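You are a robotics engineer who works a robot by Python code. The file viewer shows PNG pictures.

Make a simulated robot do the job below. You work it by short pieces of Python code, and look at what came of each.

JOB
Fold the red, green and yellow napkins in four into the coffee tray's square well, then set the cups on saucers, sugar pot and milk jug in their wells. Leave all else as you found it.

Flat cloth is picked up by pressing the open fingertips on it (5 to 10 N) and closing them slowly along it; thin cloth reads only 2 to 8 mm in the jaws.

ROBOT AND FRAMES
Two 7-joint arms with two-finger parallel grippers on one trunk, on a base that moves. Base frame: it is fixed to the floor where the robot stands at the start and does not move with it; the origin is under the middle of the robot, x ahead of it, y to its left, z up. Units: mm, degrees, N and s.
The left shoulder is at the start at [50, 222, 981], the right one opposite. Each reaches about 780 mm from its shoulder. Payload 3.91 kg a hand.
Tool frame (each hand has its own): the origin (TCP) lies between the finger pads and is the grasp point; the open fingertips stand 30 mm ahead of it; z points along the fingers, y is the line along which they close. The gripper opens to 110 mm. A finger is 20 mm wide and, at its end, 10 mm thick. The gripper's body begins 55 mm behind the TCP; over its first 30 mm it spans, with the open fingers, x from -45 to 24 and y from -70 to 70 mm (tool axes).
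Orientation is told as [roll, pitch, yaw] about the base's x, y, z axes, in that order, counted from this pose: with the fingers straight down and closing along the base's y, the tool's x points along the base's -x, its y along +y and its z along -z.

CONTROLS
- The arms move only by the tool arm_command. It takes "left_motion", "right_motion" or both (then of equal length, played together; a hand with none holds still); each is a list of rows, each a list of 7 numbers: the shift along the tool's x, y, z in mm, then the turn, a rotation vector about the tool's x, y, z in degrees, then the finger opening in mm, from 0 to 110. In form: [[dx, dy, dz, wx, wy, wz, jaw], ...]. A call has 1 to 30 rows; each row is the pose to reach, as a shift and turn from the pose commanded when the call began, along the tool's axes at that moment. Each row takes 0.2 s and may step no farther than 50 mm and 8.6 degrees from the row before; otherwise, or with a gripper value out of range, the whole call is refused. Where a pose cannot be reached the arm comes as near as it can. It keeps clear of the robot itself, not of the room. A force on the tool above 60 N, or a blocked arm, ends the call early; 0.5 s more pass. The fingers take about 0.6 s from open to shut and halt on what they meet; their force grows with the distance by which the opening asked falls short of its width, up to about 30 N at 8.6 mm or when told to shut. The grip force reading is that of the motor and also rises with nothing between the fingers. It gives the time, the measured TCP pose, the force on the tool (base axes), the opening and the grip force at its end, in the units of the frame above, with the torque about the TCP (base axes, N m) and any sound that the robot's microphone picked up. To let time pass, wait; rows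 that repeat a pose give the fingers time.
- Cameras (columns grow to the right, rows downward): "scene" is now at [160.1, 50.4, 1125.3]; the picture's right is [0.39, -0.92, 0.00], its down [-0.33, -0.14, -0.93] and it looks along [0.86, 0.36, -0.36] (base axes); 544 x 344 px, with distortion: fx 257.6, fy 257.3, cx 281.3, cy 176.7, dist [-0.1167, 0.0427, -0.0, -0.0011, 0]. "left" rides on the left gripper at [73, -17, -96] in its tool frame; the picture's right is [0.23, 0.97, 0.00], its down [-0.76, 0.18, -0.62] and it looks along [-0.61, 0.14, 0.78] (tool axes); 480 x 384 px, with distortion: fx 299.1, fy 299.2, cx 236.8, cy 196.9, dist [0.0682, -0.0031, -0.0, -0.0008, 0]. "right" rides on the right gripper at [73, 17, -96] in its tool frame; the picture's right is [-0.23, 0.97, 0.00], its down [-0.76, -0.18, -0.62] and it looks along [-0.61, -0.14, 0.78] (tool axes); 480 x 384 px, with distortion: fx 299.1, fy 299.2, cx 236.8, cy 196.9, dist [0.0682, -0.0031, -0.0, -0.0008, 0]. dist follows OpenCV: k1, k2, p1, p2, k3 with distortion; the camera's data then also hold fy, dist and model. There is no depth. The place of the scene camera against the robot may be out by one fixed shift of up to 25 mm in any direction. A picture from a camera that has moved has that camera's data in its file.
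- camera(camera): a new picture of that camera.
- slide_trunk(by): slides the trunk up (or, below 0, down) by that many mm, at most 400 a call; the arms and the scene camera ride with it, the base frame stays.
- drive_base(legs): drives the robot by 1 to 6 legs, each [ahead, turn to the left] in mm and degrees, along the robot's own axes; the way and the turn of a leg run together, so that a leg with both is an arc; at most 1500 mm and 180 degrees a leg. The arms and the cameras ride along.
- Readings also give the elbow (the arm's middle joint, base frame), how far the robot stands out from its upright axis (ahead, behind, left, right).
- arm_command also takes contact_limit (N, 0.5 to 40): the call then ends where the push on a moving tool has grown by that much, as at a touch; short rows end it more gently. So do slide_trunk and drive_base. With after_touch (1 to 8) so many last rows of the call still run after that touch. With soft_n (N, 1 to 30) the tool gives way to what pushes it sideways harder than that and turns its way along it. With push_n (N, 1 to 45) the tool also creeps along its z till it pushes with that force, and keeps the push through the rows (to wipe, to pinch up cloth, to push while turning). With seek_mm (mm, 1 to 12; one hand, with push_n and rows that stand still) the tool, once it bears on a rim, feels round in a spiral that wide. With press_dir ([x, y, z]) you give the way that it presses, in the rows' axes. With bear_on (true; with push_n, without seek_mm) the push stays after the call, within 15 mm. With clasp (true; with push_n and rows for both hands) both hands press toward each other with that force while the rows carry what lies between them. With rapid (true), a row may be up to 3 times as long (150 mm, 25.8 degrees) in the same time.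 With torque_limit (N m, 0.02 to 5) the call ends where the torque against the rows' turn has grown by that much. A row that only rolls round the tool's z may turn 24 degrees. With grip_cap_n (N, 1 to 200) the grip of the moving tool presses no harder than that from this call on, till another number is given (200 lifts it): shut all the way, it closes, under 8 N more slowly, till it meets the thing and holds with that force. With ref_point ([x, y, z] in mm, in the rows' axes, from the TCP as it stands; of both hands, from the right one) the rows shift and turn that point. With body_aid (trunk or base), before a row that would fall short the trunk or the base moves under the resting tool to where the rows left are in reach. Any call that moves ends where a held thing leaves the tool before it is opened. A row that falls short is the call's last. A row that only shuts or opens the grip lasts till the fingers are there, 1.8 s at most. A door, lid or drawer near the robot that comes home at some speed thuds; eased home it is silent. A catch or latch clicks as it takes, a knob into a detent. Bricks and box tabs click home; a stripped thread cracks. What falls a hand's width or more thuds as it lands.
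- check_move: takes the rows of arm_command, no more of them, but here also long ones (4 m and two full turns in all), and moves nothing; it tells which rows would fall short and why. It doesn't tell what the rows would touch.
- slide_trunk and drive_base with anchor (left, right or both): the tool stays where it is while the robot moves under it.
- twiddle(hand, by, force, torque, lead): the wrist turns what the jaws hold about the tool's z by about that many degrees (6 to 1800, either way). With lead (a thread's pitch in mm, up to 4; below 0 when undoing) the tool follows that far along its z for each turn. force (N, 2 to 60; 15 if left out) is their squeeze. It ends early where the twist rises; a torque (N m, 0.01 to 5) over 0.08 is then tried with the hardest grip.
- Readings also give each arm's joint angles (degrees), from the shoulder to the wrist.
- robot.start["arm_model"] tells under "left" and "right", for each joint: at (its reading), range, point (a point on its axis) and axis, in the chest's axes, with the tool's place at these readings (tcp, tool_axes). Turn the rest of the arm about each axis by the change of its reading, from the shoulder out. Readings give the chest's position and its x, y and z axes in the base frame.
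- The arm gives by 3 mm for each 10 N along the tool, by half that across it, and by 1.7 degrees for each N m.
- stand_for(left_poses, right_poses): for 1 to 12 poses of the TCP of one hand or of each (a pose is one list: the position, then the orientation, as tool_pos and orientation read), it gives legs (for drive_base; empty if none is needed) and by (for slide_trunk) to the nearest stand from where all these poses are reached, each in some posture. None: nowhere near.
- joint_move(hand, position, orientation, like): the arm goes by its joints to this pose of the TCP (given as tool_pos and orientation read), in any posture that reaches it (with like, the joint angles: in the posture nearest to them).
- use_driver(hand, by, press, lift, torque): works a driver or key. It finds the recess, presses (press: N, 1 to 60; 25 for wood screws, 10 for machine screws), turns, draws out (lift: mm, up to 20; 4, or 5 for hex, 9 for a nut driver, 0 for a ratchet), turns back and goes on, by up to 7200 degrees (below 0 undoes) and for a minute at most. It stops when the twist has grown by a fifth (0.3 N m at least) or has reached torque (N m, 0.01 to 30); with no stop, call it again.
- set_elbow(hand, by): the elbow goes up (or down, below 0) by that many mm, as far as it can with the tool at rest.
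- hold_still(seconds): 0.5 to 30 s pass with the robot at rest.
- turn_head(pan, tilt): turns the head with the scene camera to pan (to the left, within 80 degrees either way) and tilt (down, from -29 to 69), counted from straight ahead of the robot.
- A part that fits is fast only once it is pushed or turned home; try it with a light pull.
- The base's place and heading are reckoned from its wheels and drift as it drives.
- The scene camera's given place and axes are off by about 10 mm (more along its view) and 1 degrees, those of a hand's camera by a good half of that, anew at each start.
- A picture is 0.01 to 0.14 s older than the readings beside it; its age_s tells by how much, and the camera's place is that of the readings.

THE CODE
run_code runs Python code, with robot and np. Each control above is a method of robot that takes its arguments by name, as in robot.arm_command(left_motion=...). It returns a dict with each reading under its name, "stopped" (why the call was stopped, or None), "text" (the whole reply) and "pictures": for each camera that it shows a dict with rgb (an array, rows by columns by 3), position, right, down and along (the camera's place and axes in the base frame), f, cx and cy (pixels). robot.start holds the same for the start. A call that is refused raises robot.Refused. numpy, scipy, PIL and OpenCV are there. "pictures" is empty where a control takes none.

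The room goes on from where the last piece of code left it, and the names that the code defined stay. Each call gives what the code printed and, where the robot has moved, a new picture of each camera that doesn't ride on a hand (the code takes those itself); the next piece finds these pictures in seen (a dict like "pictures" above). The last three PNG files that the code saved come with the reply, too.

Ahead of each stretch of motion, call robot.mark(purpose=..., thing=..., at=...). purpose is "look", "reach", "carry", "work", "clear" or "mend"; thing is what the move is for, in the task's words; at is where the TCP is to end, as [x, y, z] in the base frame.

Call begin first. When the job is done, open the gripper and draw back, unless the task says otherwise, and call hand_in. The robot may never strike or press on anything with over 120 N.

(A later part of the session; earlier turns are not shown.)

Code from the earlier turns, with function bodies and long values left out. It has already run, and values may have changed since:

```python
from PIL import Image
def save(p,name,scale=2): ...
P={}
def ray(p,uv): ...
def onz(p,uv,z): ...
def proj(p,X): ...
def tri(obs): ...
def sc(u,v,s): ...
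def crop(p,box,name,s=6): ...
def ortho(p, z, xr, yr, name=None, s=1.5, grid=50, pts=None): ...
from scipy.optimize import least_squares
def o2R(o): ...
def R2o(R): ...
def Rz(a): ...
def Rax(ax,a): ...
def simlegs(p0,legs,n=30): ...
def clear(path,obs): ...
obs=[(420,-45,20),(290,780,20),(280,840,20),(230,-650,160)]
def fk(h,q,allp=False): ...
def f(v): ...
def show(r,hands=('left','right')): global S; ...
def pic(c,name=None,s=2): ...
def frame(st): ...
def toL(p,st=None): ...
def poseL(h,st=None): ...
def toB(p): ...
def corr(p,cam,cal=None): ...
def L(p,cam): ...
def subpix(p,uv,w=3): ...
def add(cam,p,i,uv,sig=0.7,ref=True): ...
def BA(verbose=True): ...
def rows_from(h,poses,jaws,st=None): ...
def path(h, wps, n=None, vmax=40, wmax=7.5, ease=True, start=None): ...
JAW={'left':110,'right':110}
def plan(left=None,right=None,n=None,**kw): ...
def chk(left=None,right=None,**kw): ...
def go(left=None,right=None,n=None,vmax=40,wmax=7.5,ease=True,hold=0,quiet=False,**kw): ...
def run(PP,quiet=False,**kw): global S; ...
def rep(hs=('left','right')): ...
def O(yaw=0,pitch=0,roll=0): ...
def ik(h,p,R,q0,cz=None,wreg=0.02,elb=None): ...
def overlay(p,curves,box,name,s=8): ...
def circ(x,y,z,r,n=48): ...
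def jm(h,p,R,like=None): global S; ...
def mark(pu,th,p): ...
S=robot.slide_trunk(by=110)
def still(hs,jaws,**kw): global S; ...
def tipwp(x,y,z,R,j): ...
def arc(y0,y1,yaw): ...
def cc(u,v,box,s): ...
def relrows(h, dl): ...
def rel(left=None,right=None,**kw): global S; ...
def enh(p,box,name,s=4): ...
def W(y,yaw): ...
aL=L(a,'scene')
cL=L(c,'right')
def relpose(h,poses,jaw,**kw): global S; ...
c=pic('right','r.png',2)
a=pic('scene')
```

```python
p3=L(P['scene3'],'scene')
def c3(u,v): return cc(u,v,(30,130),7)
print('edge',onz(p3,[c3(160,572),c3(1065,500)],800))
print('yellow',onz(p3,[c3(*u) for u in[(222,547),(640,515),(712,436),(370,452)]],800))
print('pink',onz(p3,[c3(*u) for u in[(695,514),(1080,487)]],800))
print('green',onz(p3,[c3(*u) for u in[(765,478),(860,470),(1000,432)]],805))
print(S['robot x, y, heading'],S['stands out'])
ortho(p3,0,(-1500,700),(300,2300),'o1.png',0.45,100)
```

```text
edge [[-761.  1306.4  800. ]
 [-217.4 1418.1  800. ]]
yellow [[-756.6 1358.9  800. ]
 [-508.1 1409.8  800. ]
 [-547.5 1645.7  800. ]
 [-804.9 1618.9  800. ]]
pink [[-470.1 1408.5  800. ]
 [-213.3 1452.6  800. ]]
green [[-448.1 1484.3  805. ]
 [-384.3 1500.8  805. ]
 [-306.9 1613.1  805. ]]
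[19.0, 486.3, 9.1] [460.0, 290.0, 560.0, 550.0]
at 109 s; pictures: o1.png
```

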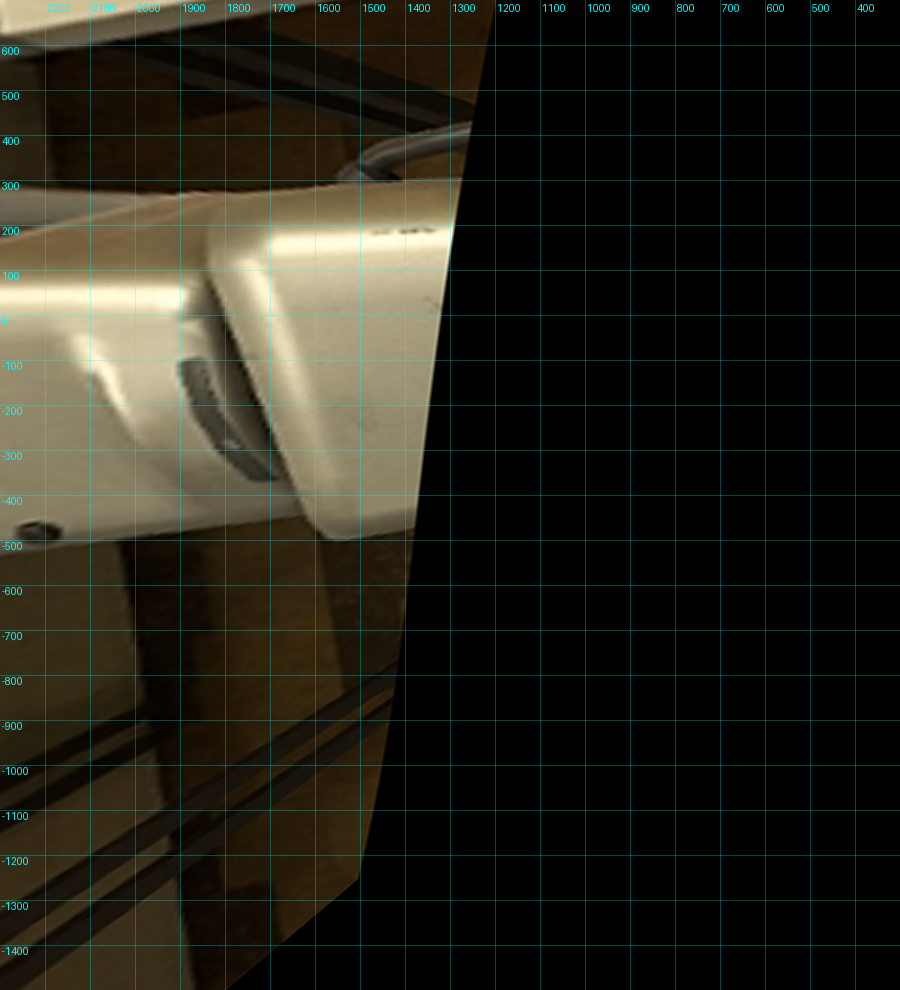

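```python
STAND1=(19.0,486.3,9.1)
robot.mark(purpose="reach", thing="green napkin", at=[-470,1780,950])
legs=[[-150,5],[-110,88],[350,0]]
print(clear(simlegs(STAND1,legs),obs),simlegs(STAND1,legs)[-1])
S=robot.drive_base(legs=legs);rep([]);print(S['robot x, y, heading'])
a=pic('scene','s.png',2.5)
```

```text
[297.9  34.8  43.3 577. ] [-253.8  713.9  102.1]
t 116.4 stopped: None chestz 1090.8 []
[-235.3, 709.7, 100.3]
at 116 s; pictures: scene, s.png
```

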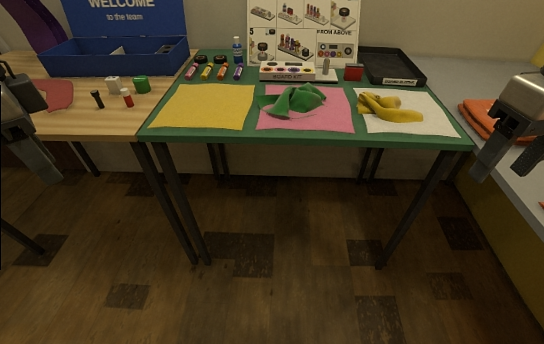

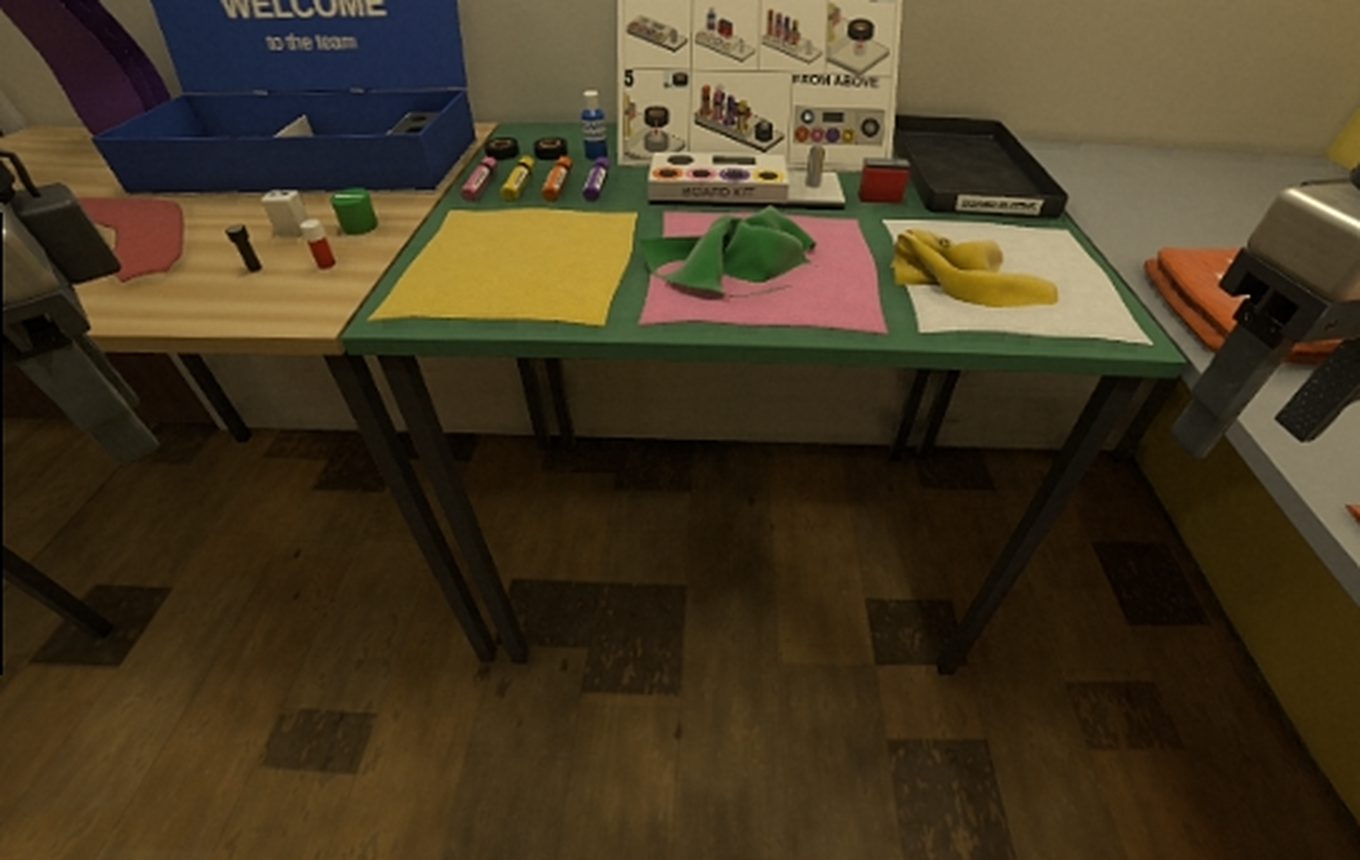

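```python
aL=L(a,'scene')
print('legs',onz(aL,[sc(*u,2.5) for u in[(520,662),(947,674),(487,661),(105,637)]],0))
for z in(760,780,800):
    print(z,onz(aL,[sc(*u,2.5) for u in[(343,339),(1187,362),(368,320),(604,325),(638,212),(448,211),(639,324),(887,333)]],z).tolist())
crop(a,(130,60,480,150),'c1.png',4)
ortho(aL,800,(600,1300),(-600,500),'o1.png',1.2,50)
```

```text
legs [[ 706.2  358.6    0. ]
 [ 683.9 -481.1    0. ]
 [ 706.3  424.7    0. ]
 [ 727.8 1252.6    0. ]]
760 [[731.9801286266278, 419.0186704716623, 760.0], [708.1680797531371, -556.1862258343929, 760.0], [769.4777098340334, 403.40677051404515, 760.0], [757.7224119750933, 118.76663400329569, 760.0], [1046.3087322749152, 102.52129316381723, 760.0], [1054.7053436548547, 390.70334090182786, 760.0], [760.0266208753438, 78.74061994750244, 760.0], [749.0464331704667, -205.80228254053245, 760.0]]
780 [[704.8243265901333, 399.8049660857334, 780.0], [682.1197071740635, -530.0459737032628, 780.0], [740.5780038507709, 384.91913039882326, 780.0], [729.3694108637598, 113.51678260634002, 780.0], [1004.5344168614552, 98.02696553917791, 780.0], [1012.5405261542343, 372.8065005215461, 780.0], [731.5664576787254, 75.352262589301, 780.0], [721.0969267164492, -195.95737325337242, 780.0]]
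800 [[677.6685245536388, 380.59126169980436, 800.0], [656.0713345949898, -503.9057215721327, 800.0], [711.6782978675085, 366.4314902836014, 800.0], [701.0164097524263, 108.26693120938437, 800.0], [962.7601014479952, 93.53263791453858, 800.0], [970.3757086536141, 354.90966014126445, 800.0], [703.106294482107, 71.96390523109956, 800.0], [693.1474202624318, -186.11246396621237, 800.0]]
at 116 s; pictures: c1.png, o1.png
```

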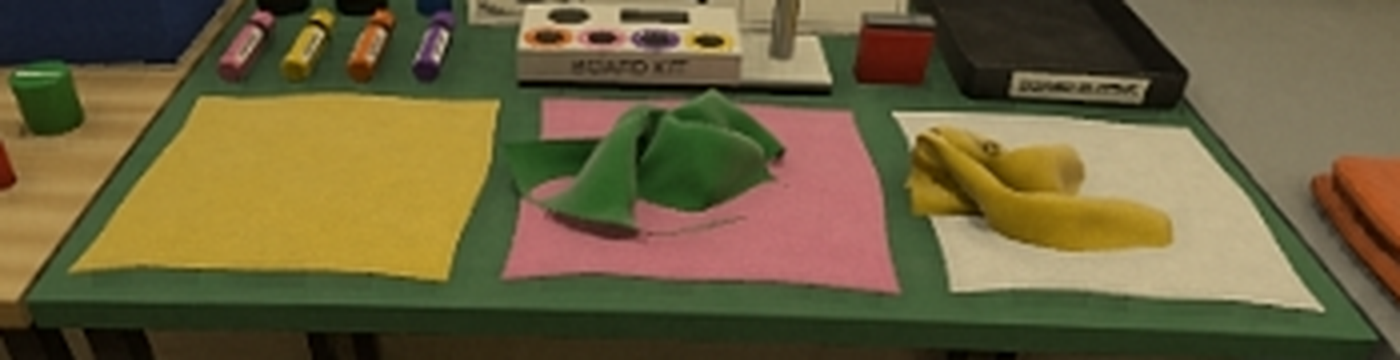

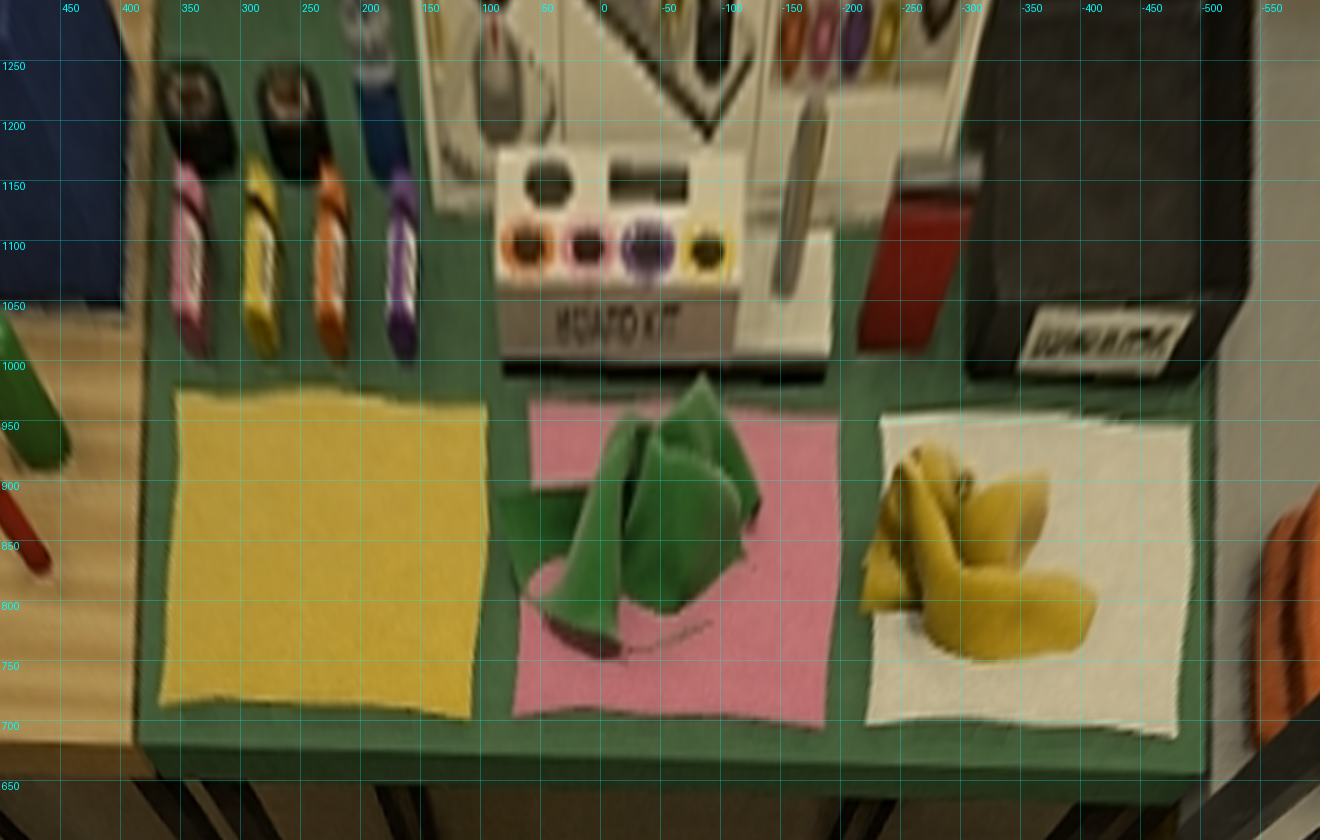

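```python
def f(v):
    e=simlegs((0,0,0),[(v[1],v[0]),(v[1],-1.4-v[0])])[-1]; return [e[0]-392,e[1]+115]
v=least_squares(f,[-30,200]).x; legs=[[float(v[1]),float(v[0])],[float(v[1]),float(-1.4-v[0])]]
print(legs,clear(simlegs((0,0,0),legs),[(700,-481,20),(720,358,20),(-100,-540,20)]))
mark('reach','green napkin',(850,-20,950))
S=robot.drive_base(legs=legs);rep([]);print(S['robot x, y, heading'])
a=pic('scene','s.png',2.5);b=pic('left','l.png');c=pic('right','r.png')
```

```text
[[206.8246280195534, -31.99954108730806], [206.8246280195534, 30.59954108730806]] [ 78.2 192.2 211.6]
t 120.0 stopped: None chestz 1090.8 []
[-193.6, 1110.8, 98.6]
at 120 s; pictures: scene, s.png, l.png, r.png
```

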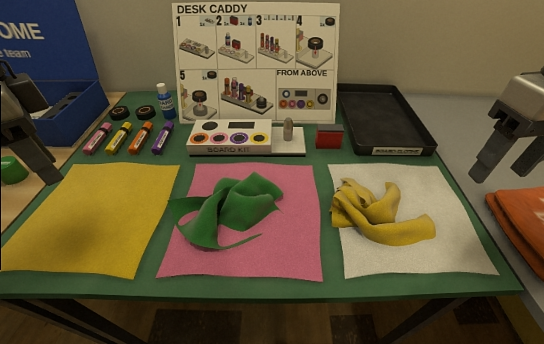

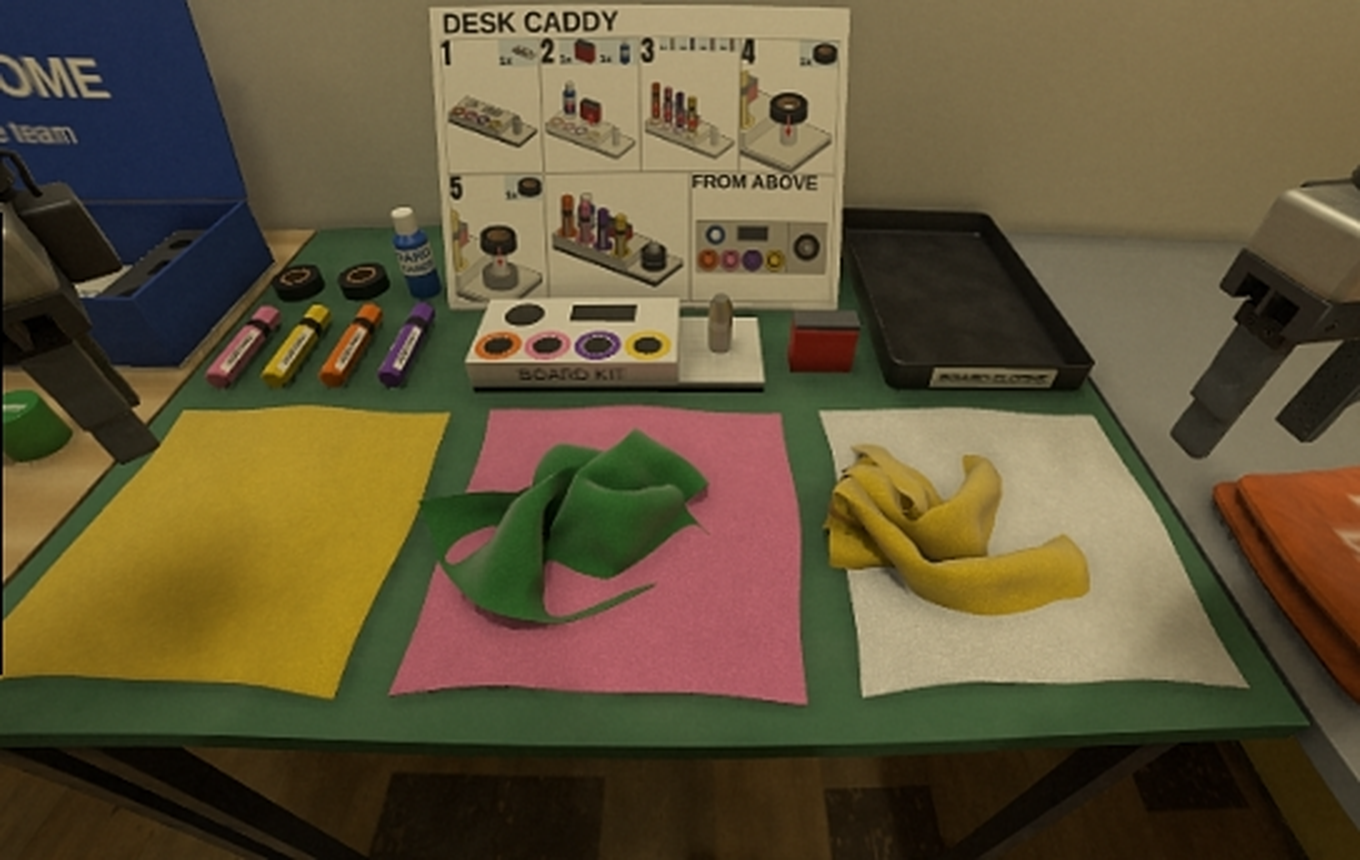

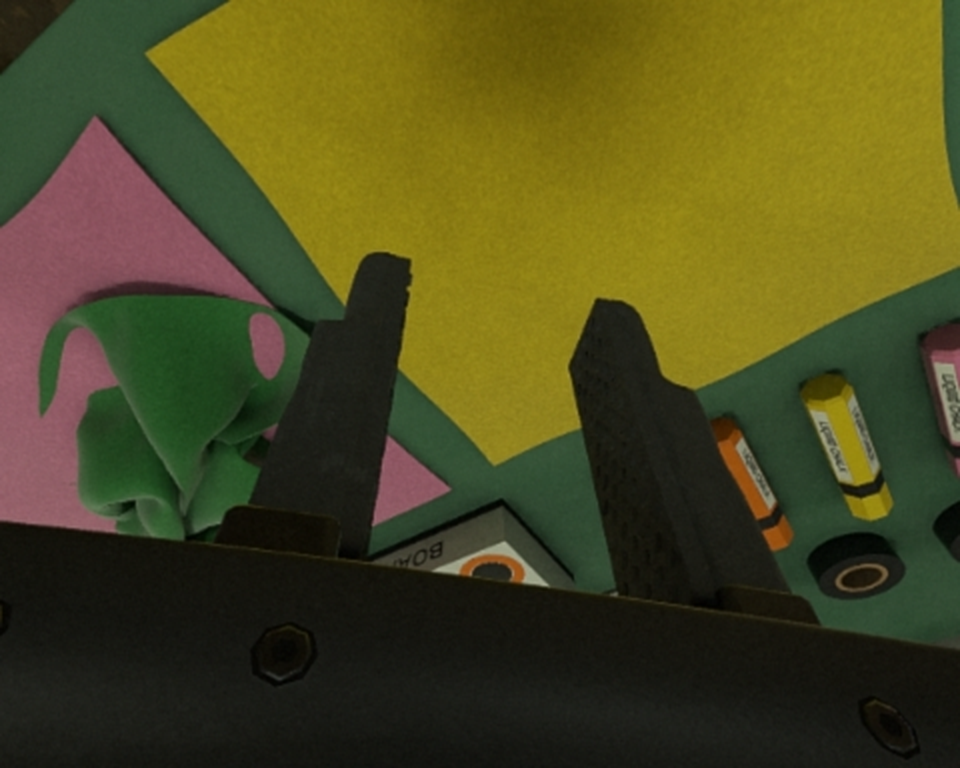

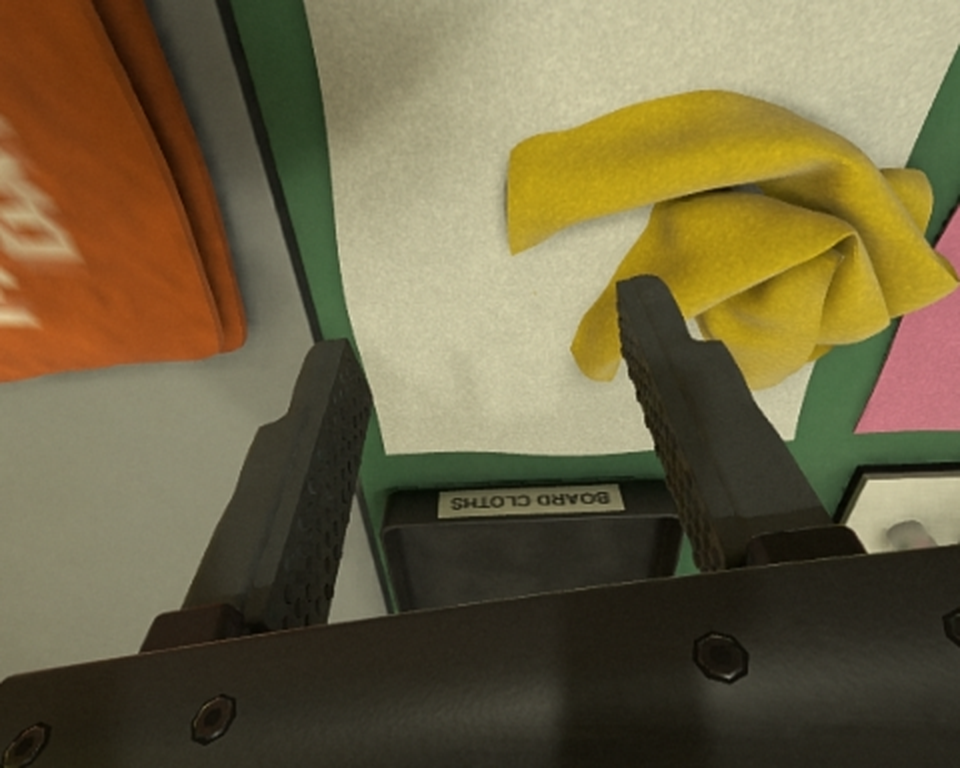

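```python
def avgpic(cam,n=4):
    ps=[pic(cam) for i in range(n)];p=ps[-1];p['rgb']=np.mean([q['rgb'] for q in ps],0).round().astype('u1');return p
def cropg(p,box,name,s=6,gain=1.3):
    im=Image.fromarray(np.clip(p['rgb'].astype('f4')*gain,0,255).astype('u1')).crop(box); im.resize((im.width*s,im.height*s),Image.LANCZOS).save(name)
a=avgpic('scene');b=avgpic('left');c=avgpic('right')
cropg(a,(160,160,300,260),'c1.png',9,1.6);cropg(a,(320,165,450,255),'c2.png',9,1.3);cropg(c,(240,30,480,210),'c3.png',5,1.2)
```

```text
at 120 s; pictures: c1.png, c2.png, c3.png
```

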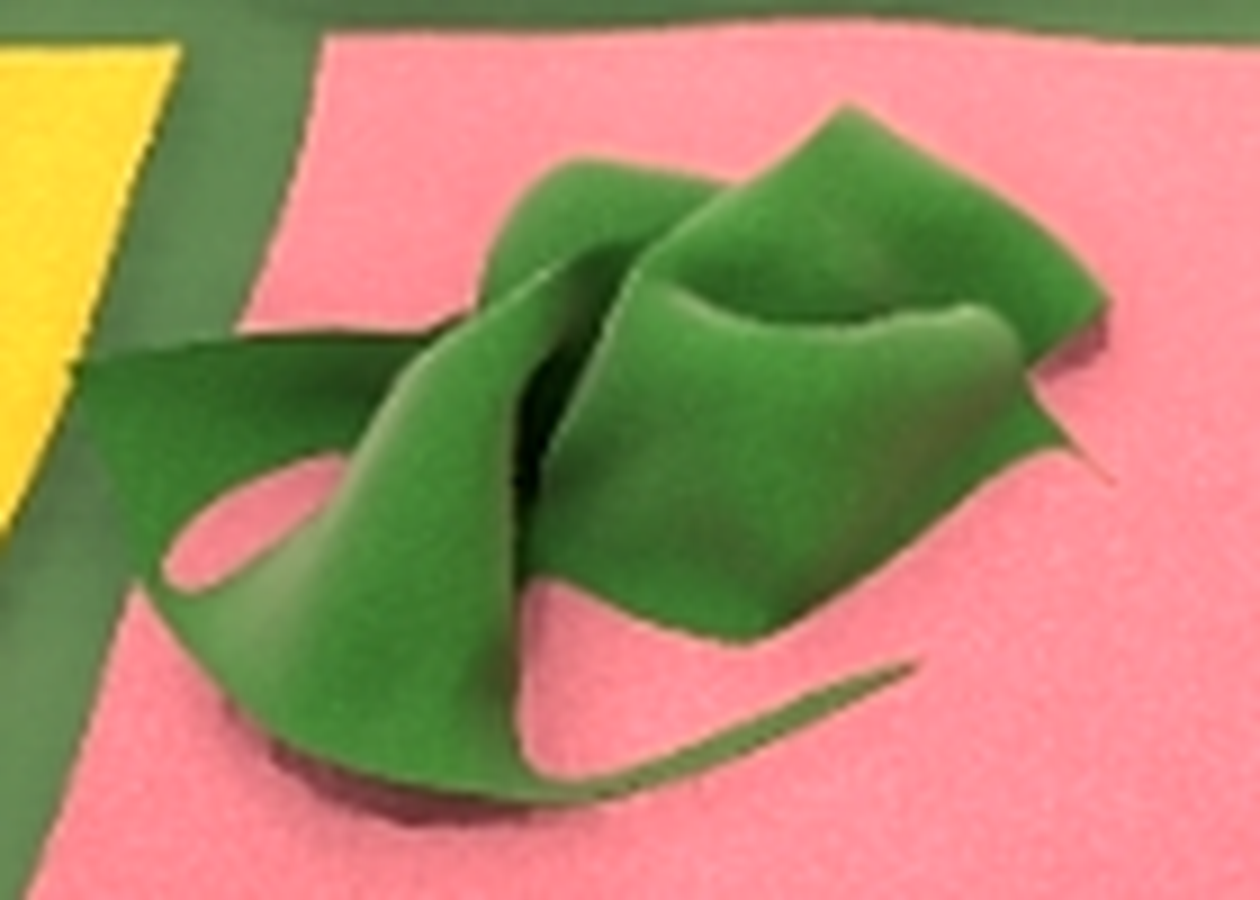

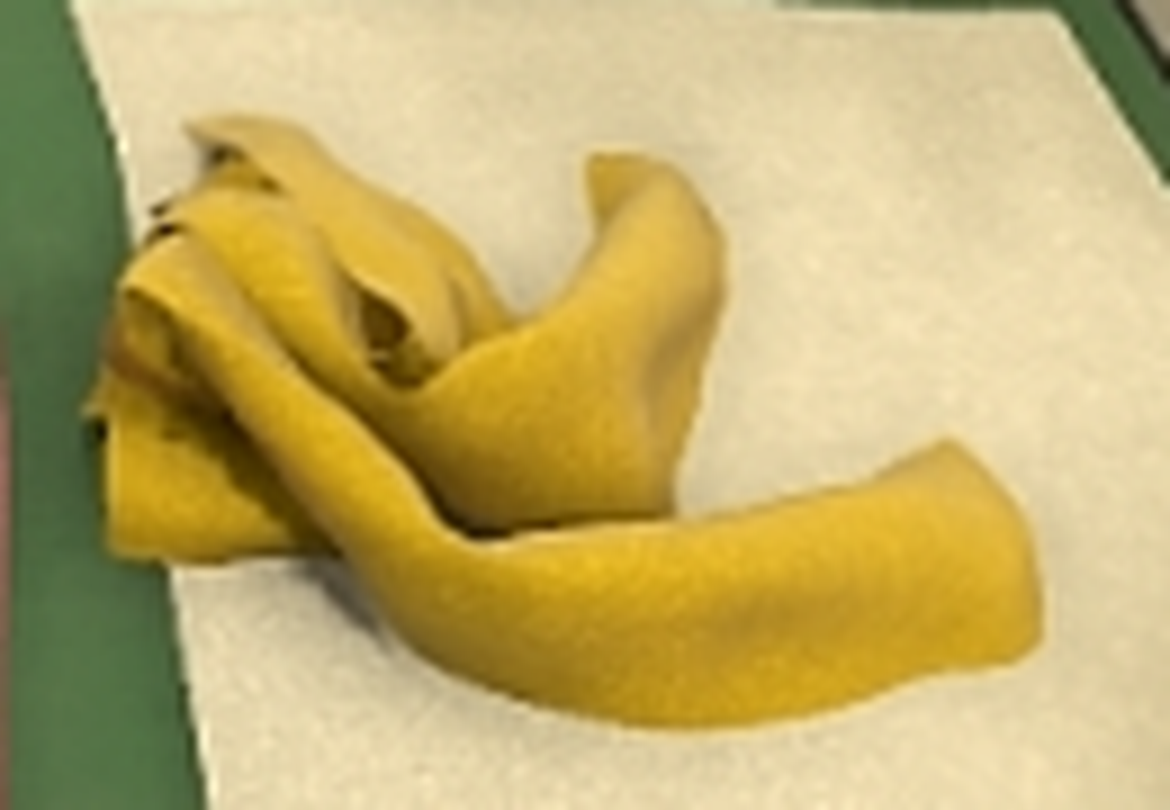

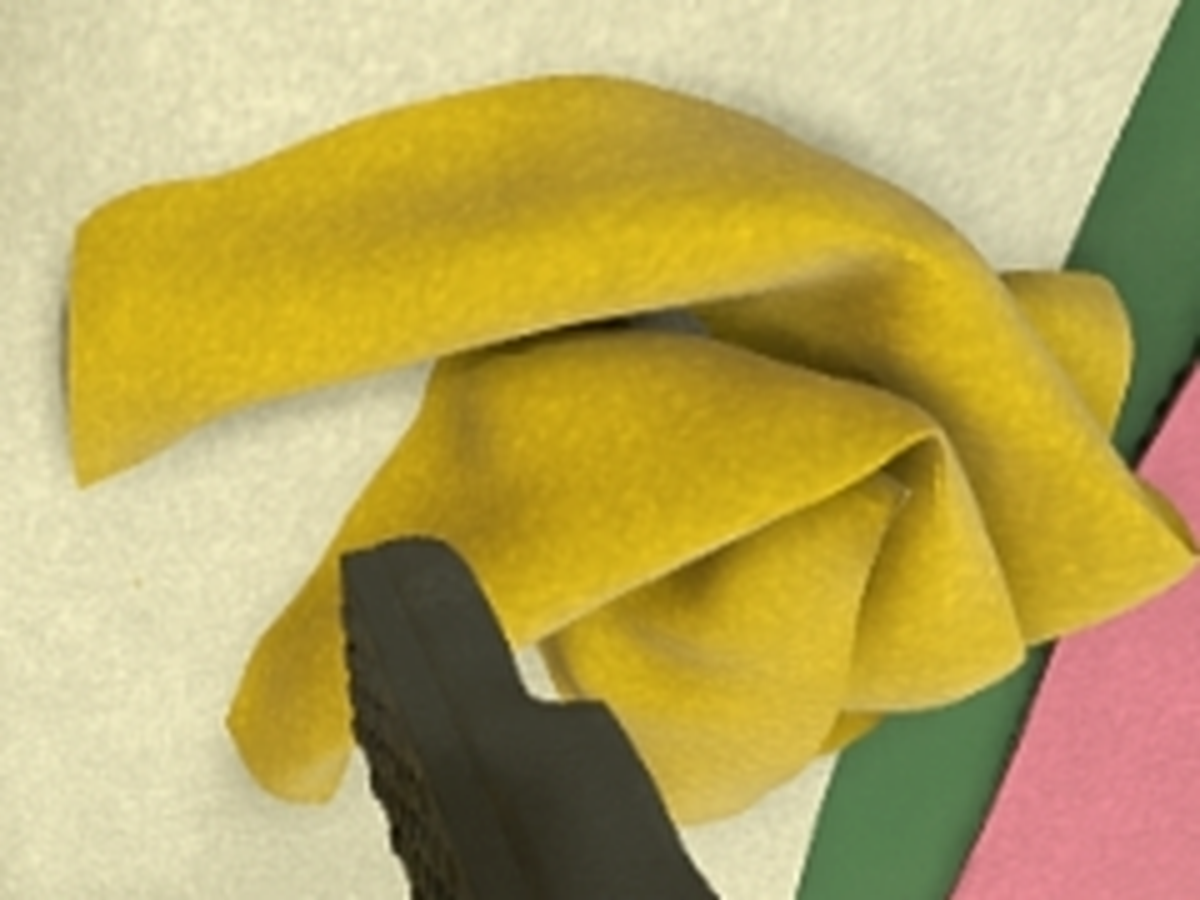

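```python
aL=L(a,'scene');bL=L(b,'left');cL=L(c,'right')
E=onz(aL,[cc(u,v,(160,160),9) for u,v in[(70,367),(135,575),(200,670),(280,740),(430,795),(580,803),(760,745),(918,664),(1115,485)]],804)
print(E,np.cumsum(np.linalg.norm(np.diff(E,axis=0),axis=1)))
print(tri([(aL,cc(918,664,(160,160),9)),(bL,sc(42,415,2))]))
print(tri([(aL,cc(85,487,(0,0),1) if 0 else cc(945,438,(320,165),9)),(cL,cc(85,487,(240,30),5))]))
ortho(aL,803,(280,620),(-400,260),'o1.png',2,50);cropg(b,(0,120,220,290),'c1.png',6,1.9)
```

```text
[[458.9 226.  804. ]
 [405.6 196.  804. ]
 [384.  176.8 804. ]
 [369.1 157.4 804. ]
 [358.3 126.4 804. ]
 [357.4  98.2 804. ]
 [370.2  66.1 804. ]
 [388.4  37.4 804. ]
 [431.5  -0.6 804. ]] [ 61.2  90.1 114.5 147.3 175.6 210.1 244.1 301.6]
(array([397.8,  36.7, 799.1]), [5.6, 5.6])
(array([ 441.6, -276.2,  797.7]), [4.3, 4.3])
at 120 s; pictures: o1.png, c1.png
```

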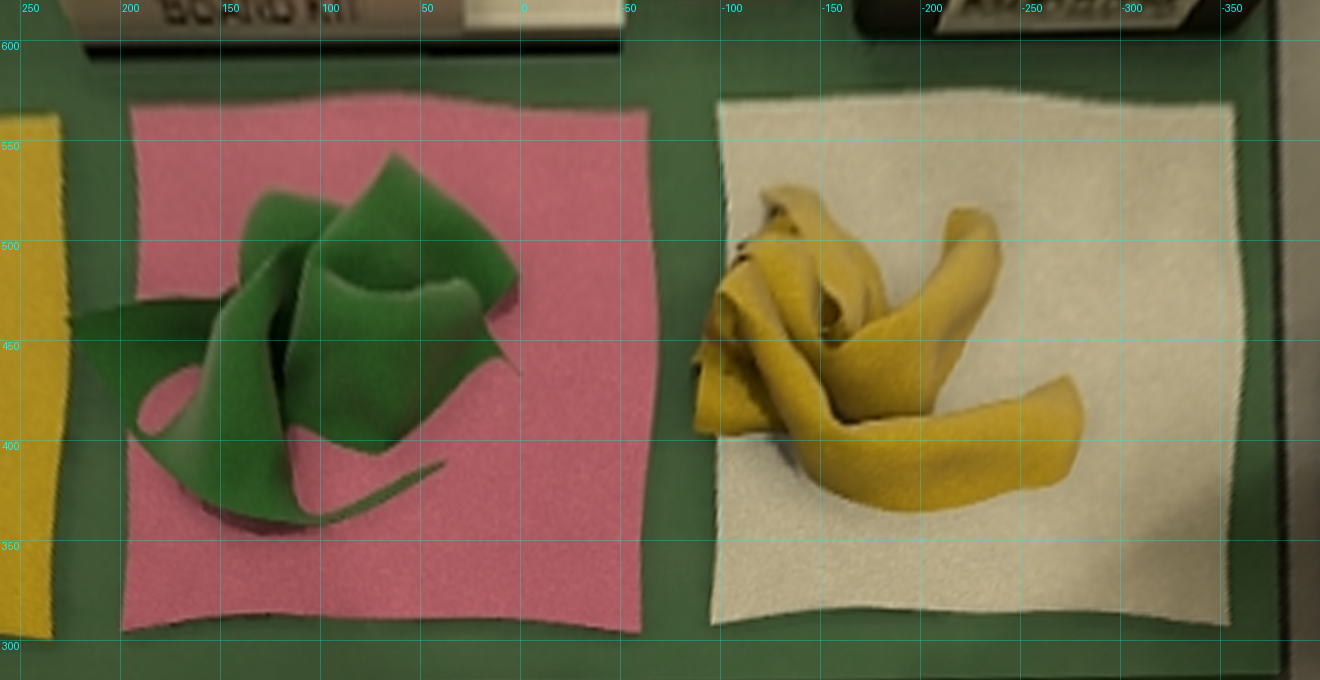

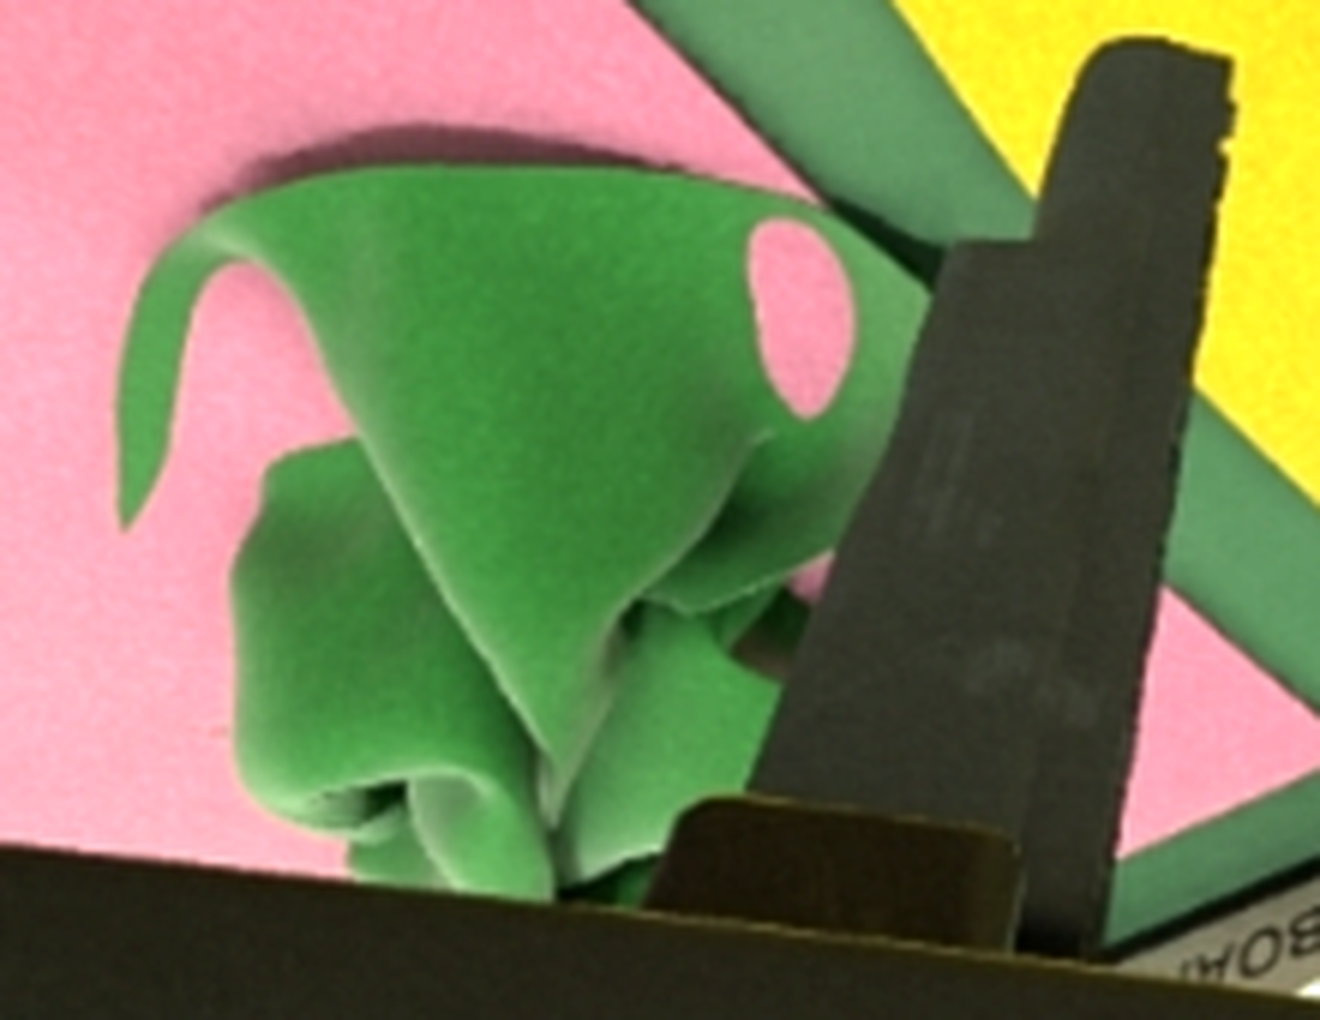

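```python
ZT=None
A_=np.array([459,226.]);eA=np.array([-.87,-.49]);nA=np.array([.49,-.87])
B_=np.array([418,-8.]);eB=np.array([-.53,.85]);nB=np.array([.85,.53])
gA=A_+20*eA+20*nA;gB=B_+20*eB+22*nB;print(gA,gB)
mark('reach','green napkin',(*gA,831))
WL=[tipwp(430,270,925,O(-100),34),tipwp(*gA,875,O(-150.5),30)];WR=[tipwp(405,-130,935,O(65),44),tipwp(*gB,875,O(122),30)]
chk(left=WL+[tipwp(*gA,801,O(-150.5),30)],right=WR+[tipwp(*gB,801,O(122),30)])
```

```text
[451.4 198.8] [426.1  20.7]
20 every row is in reach
at 120 s; pictures: scene
```

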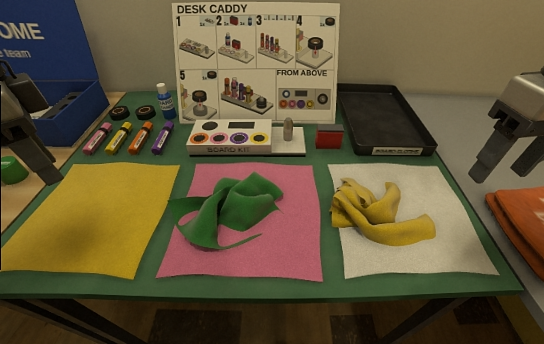

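```python
go(left=WL,right=WR,vmax=35)
b=avgpic('left',2);c=avgpic('right',2)
def ov(p,cam,curves,name,box=(0,0,480,384),s=2,gain=1.5):
    q=L(p,cam);q['rgb']=np.clip(q['rgb'].astype('f4')*gain,0,255).astype('u1');overlay(q,curves,box,name,s)
def foot(g,yaw,w,z=801):
    R=O(yaw);out=[]
    for sg in(1,-1):
        out.append(np.array([np.array([g[0],g[1],z])+R@np.array([x,sg*y,0]) for x,y in[(9.5,w/2),(9.5,w/2+10),(-9.5,w/2+10),(-9.5,w/2),(9.5,w/2)]]))
    return out
ov(b,'left',foot(gA,-150.5,30)+[np.array([[*A_,803]])],'l.png');ov(c,'right',foot(gB,122,30)+[np.array([[*B_,803]])],'r.png')
```

```text
t 124.2 stopped: None chestz 1090.4 ["left joints allow a turn about the tool's z of: [70.0, -270.0]", "right joints allow a turn about the tool's z of: [220.0, -120.0]"]
  left [451.6 199.  904.9] [   0.     0.  -150.5] F [-2.7 -1.   1.1] w 30.8 g 0.0 q [ 102   45 -104  101   97  -82  -96]
  right [426.6  20.6 904.3] [  0.3   0.  121.7] F [ 1.1  3.5 -1.2] w 31.6 g 0.1 q [ 95  10 -96  88  95 -86 -44]
at 124 s; pictures: scene, l.png, r.png
```

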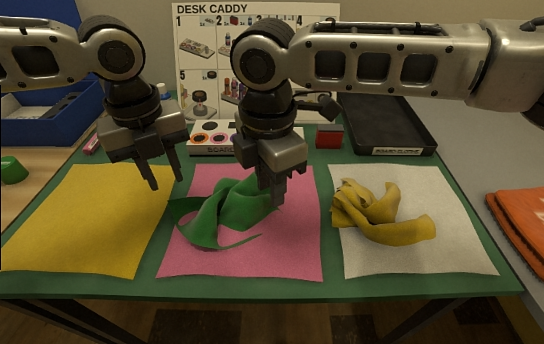

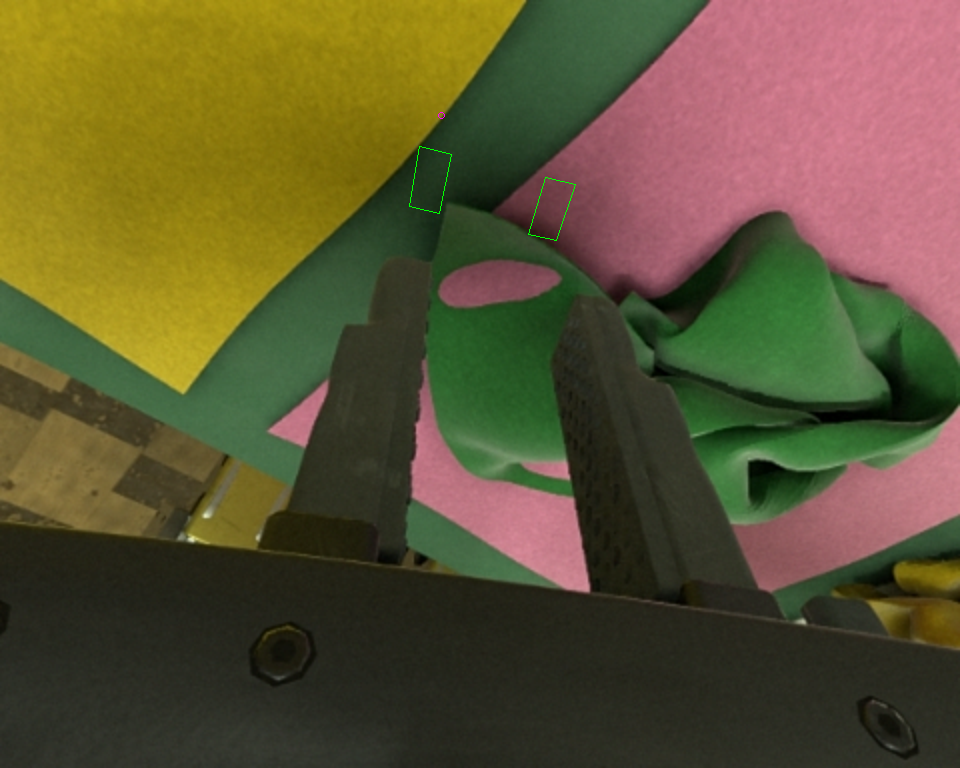

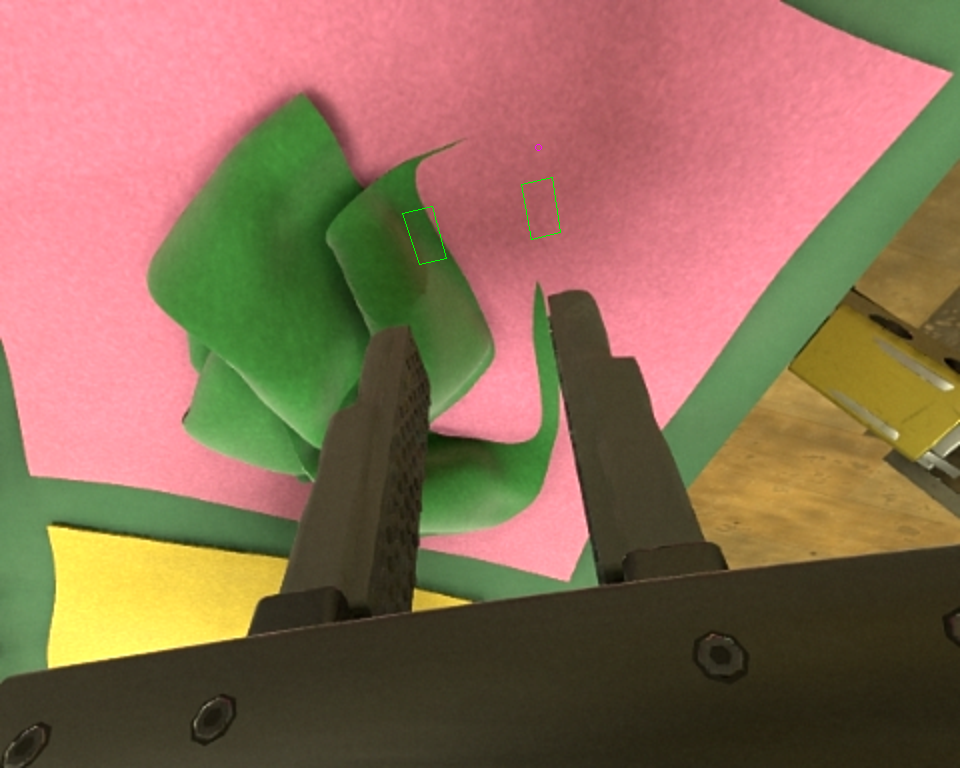

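```python
a=avgpic('scene',3);aL=L(a,'scene');bL=L(b,'left');cL=L(c,'right')
print(tri([(aL,cc(70,367,(160,160),9)),(bL,sc(447,204,2))]))
def epi(p1,uv1,p2,curve2):
    # best match of pixel uv1 of p1 on polyline curve2 of p2
    cv_=np.array(curve2,float);t=np.linspace(0,len(cv_)-1,200);pts=np.stack([np.interp(t,range(len(cv_)),cv_[:,k]) for k in(0,1)],1)
    rs=[tri([(p1,uv1),(p2,u)]) for u in pts];k=np.argmin([r[1][0] for r in rs]);return rs[k]
e1=[cc(u,v,(160,160),9) for u,v in[(70,367),(200,340),(330,332),(430,333)]]
e2=[cc(u,v,(160,160),9) for u,v in[(70,367),(135,575),(200,670),(280,740),(430,795)]]
for u in[(490,212),(540,238),(580,275),(620,308)]:print('side',epi(bL,sc(*u,2),aL,e1))
for u in[(438,240),(432,265),(426,370),(440,435)]:print('front',epi(bL,sc(*u,2),aL,e2))
print('pink hole',onz(bL,[sc(*u,2) for u in[(440,290),(500,260),(560,275),(500,303)]],803))
print('B',onz(cL,[sc(*u,2) for u in[(539,282),(550,330),(558,400),(466,140),(420,157),(417,190),(450,250)]],803))
print(tri([(aL,cc(918,664,(160,160),9)),(cL,sc(539,282,2))]))
cropg(b,(190,80,350,200),'c1.png',7,1.9)
```

```text
(array([445.4, 213.9, 822.2]), [2.1, 2.1])
side (array([452.2, 200.5, 818.6]), [0.0, 0.0])
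side (array([456.5, 183.5, 817.9]), [0.1, 0.1])
side (array([456.9, 165.6, 819.3]), [0.0, 0.0])
side (array([457.7, 146.6, 818.6]), [0.0, 0.0])
front (array([407.9, 187.5, 746.5]), [0.0, 0.0])
front (array([402.7, 185.5, 759.8]), [0.0, 0.0])
front (array([379.1, 166.4, 793. ]), [0.0, 0.0])
front (array([364.5, 145.6, 805.3]), [0.0, 0.0])
pink hole [[415.6 189.5 803. ]
 [438.1 181.9 803. ]
 [448.2 162.7 803. ]
 [426.2 170.3 803. ]]
B [[400.   34.2 803. ]
 [388.2  51.5 803. ]
 [371.5  82.  803. ]
 [439.6  -2.9 803. ]
 [451.6   6.3 803. ]
 [449.8  16.4 803. ]
 [433.7  32.6 803. ]]
(array([396.4,  38.9, 791.6]), [0.6, 0.6])
at 124 s; pictures: c1.png
```

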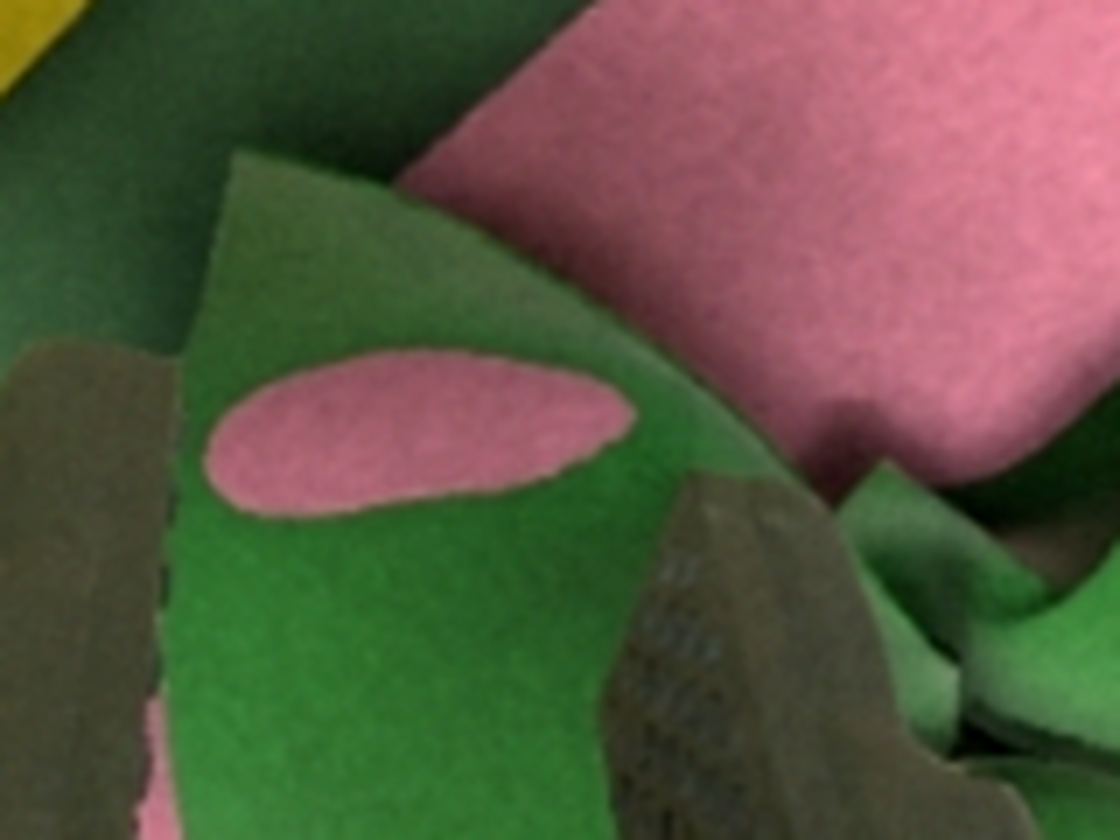

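```python
gA=np.array([439,205.]);gB=np.array([433,16.])
go(left=[tipwp(441,205,850,O(-172),38),tipwp(*gA,830,O(-178),38),tipwp(*gA,806,O(-178),38)],right=[tipwp(432,17,850,O(124),24),tipwp(*gB,830,O(125),24),tipwp(*gB,806,O(125),24)],vmax=22)
def still2(jl,jr,**kw):
    global S
    S=robot.arm_command(left_motion=[[0,0,0,0,0,0,float(j)] for j in jl],right_motion=[[0,0,0,0,0,0,float(j)] for j in jr],**kw)
    JAW['left']=jl[-1];JAW['right']=jr[-1];rep()
still2([38]*4,[24]*4,push_n=6)
b=pic('left');c=pic('right');cropg(b,(90,40,430,300),'l.png',3,1.8);cropg(c,(70,60,410,320),'r.png',3,1.4)
```

```text
t 125.9 stopped: None chestz 1089.0 ["left joints allow a turn about the tool's z of: [50.0, -290.0]", "right joints allow a turn about the tool's z of: [220.0, -120.0]"]
  left [439.2 205.1 836. ] [   0.    0. -178.] F [-1.7 -0.   2.1] w 37.2 g 0.1 q [  95   47 -108  103   90  -75 -122]
  right [433.1  16.3 836.4] [ -0.2   0.  125.4] F [ 2.2  2.7 -0.9] w 24.6 g 0.0 q [  89   10 -100   86   90  -79  -49]
t 127.4 stopped: None chestz 1089.1 ["left joints allow a turn about the tool's z of: [50.0, -290.0]", "right joints allow a turn about the tool's z of: [220.0, -120.0]"]
  left [438.7 204.8 831.9] [   0.     0.  -177.9] F [-1.6 -0.4  1.7] w 37.2 g 0.0 q [  94   46 -108  103   89  -75 -121]
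  right [433.6  16.7 831.6] [ -0.6   0.  125.3] F [1.4 2.2 6.9] w 24.4 g 0.0 q [  88   10 -101   86   89  -79  -49]
at 127 s; pictures: scene, l.png, r.png
```

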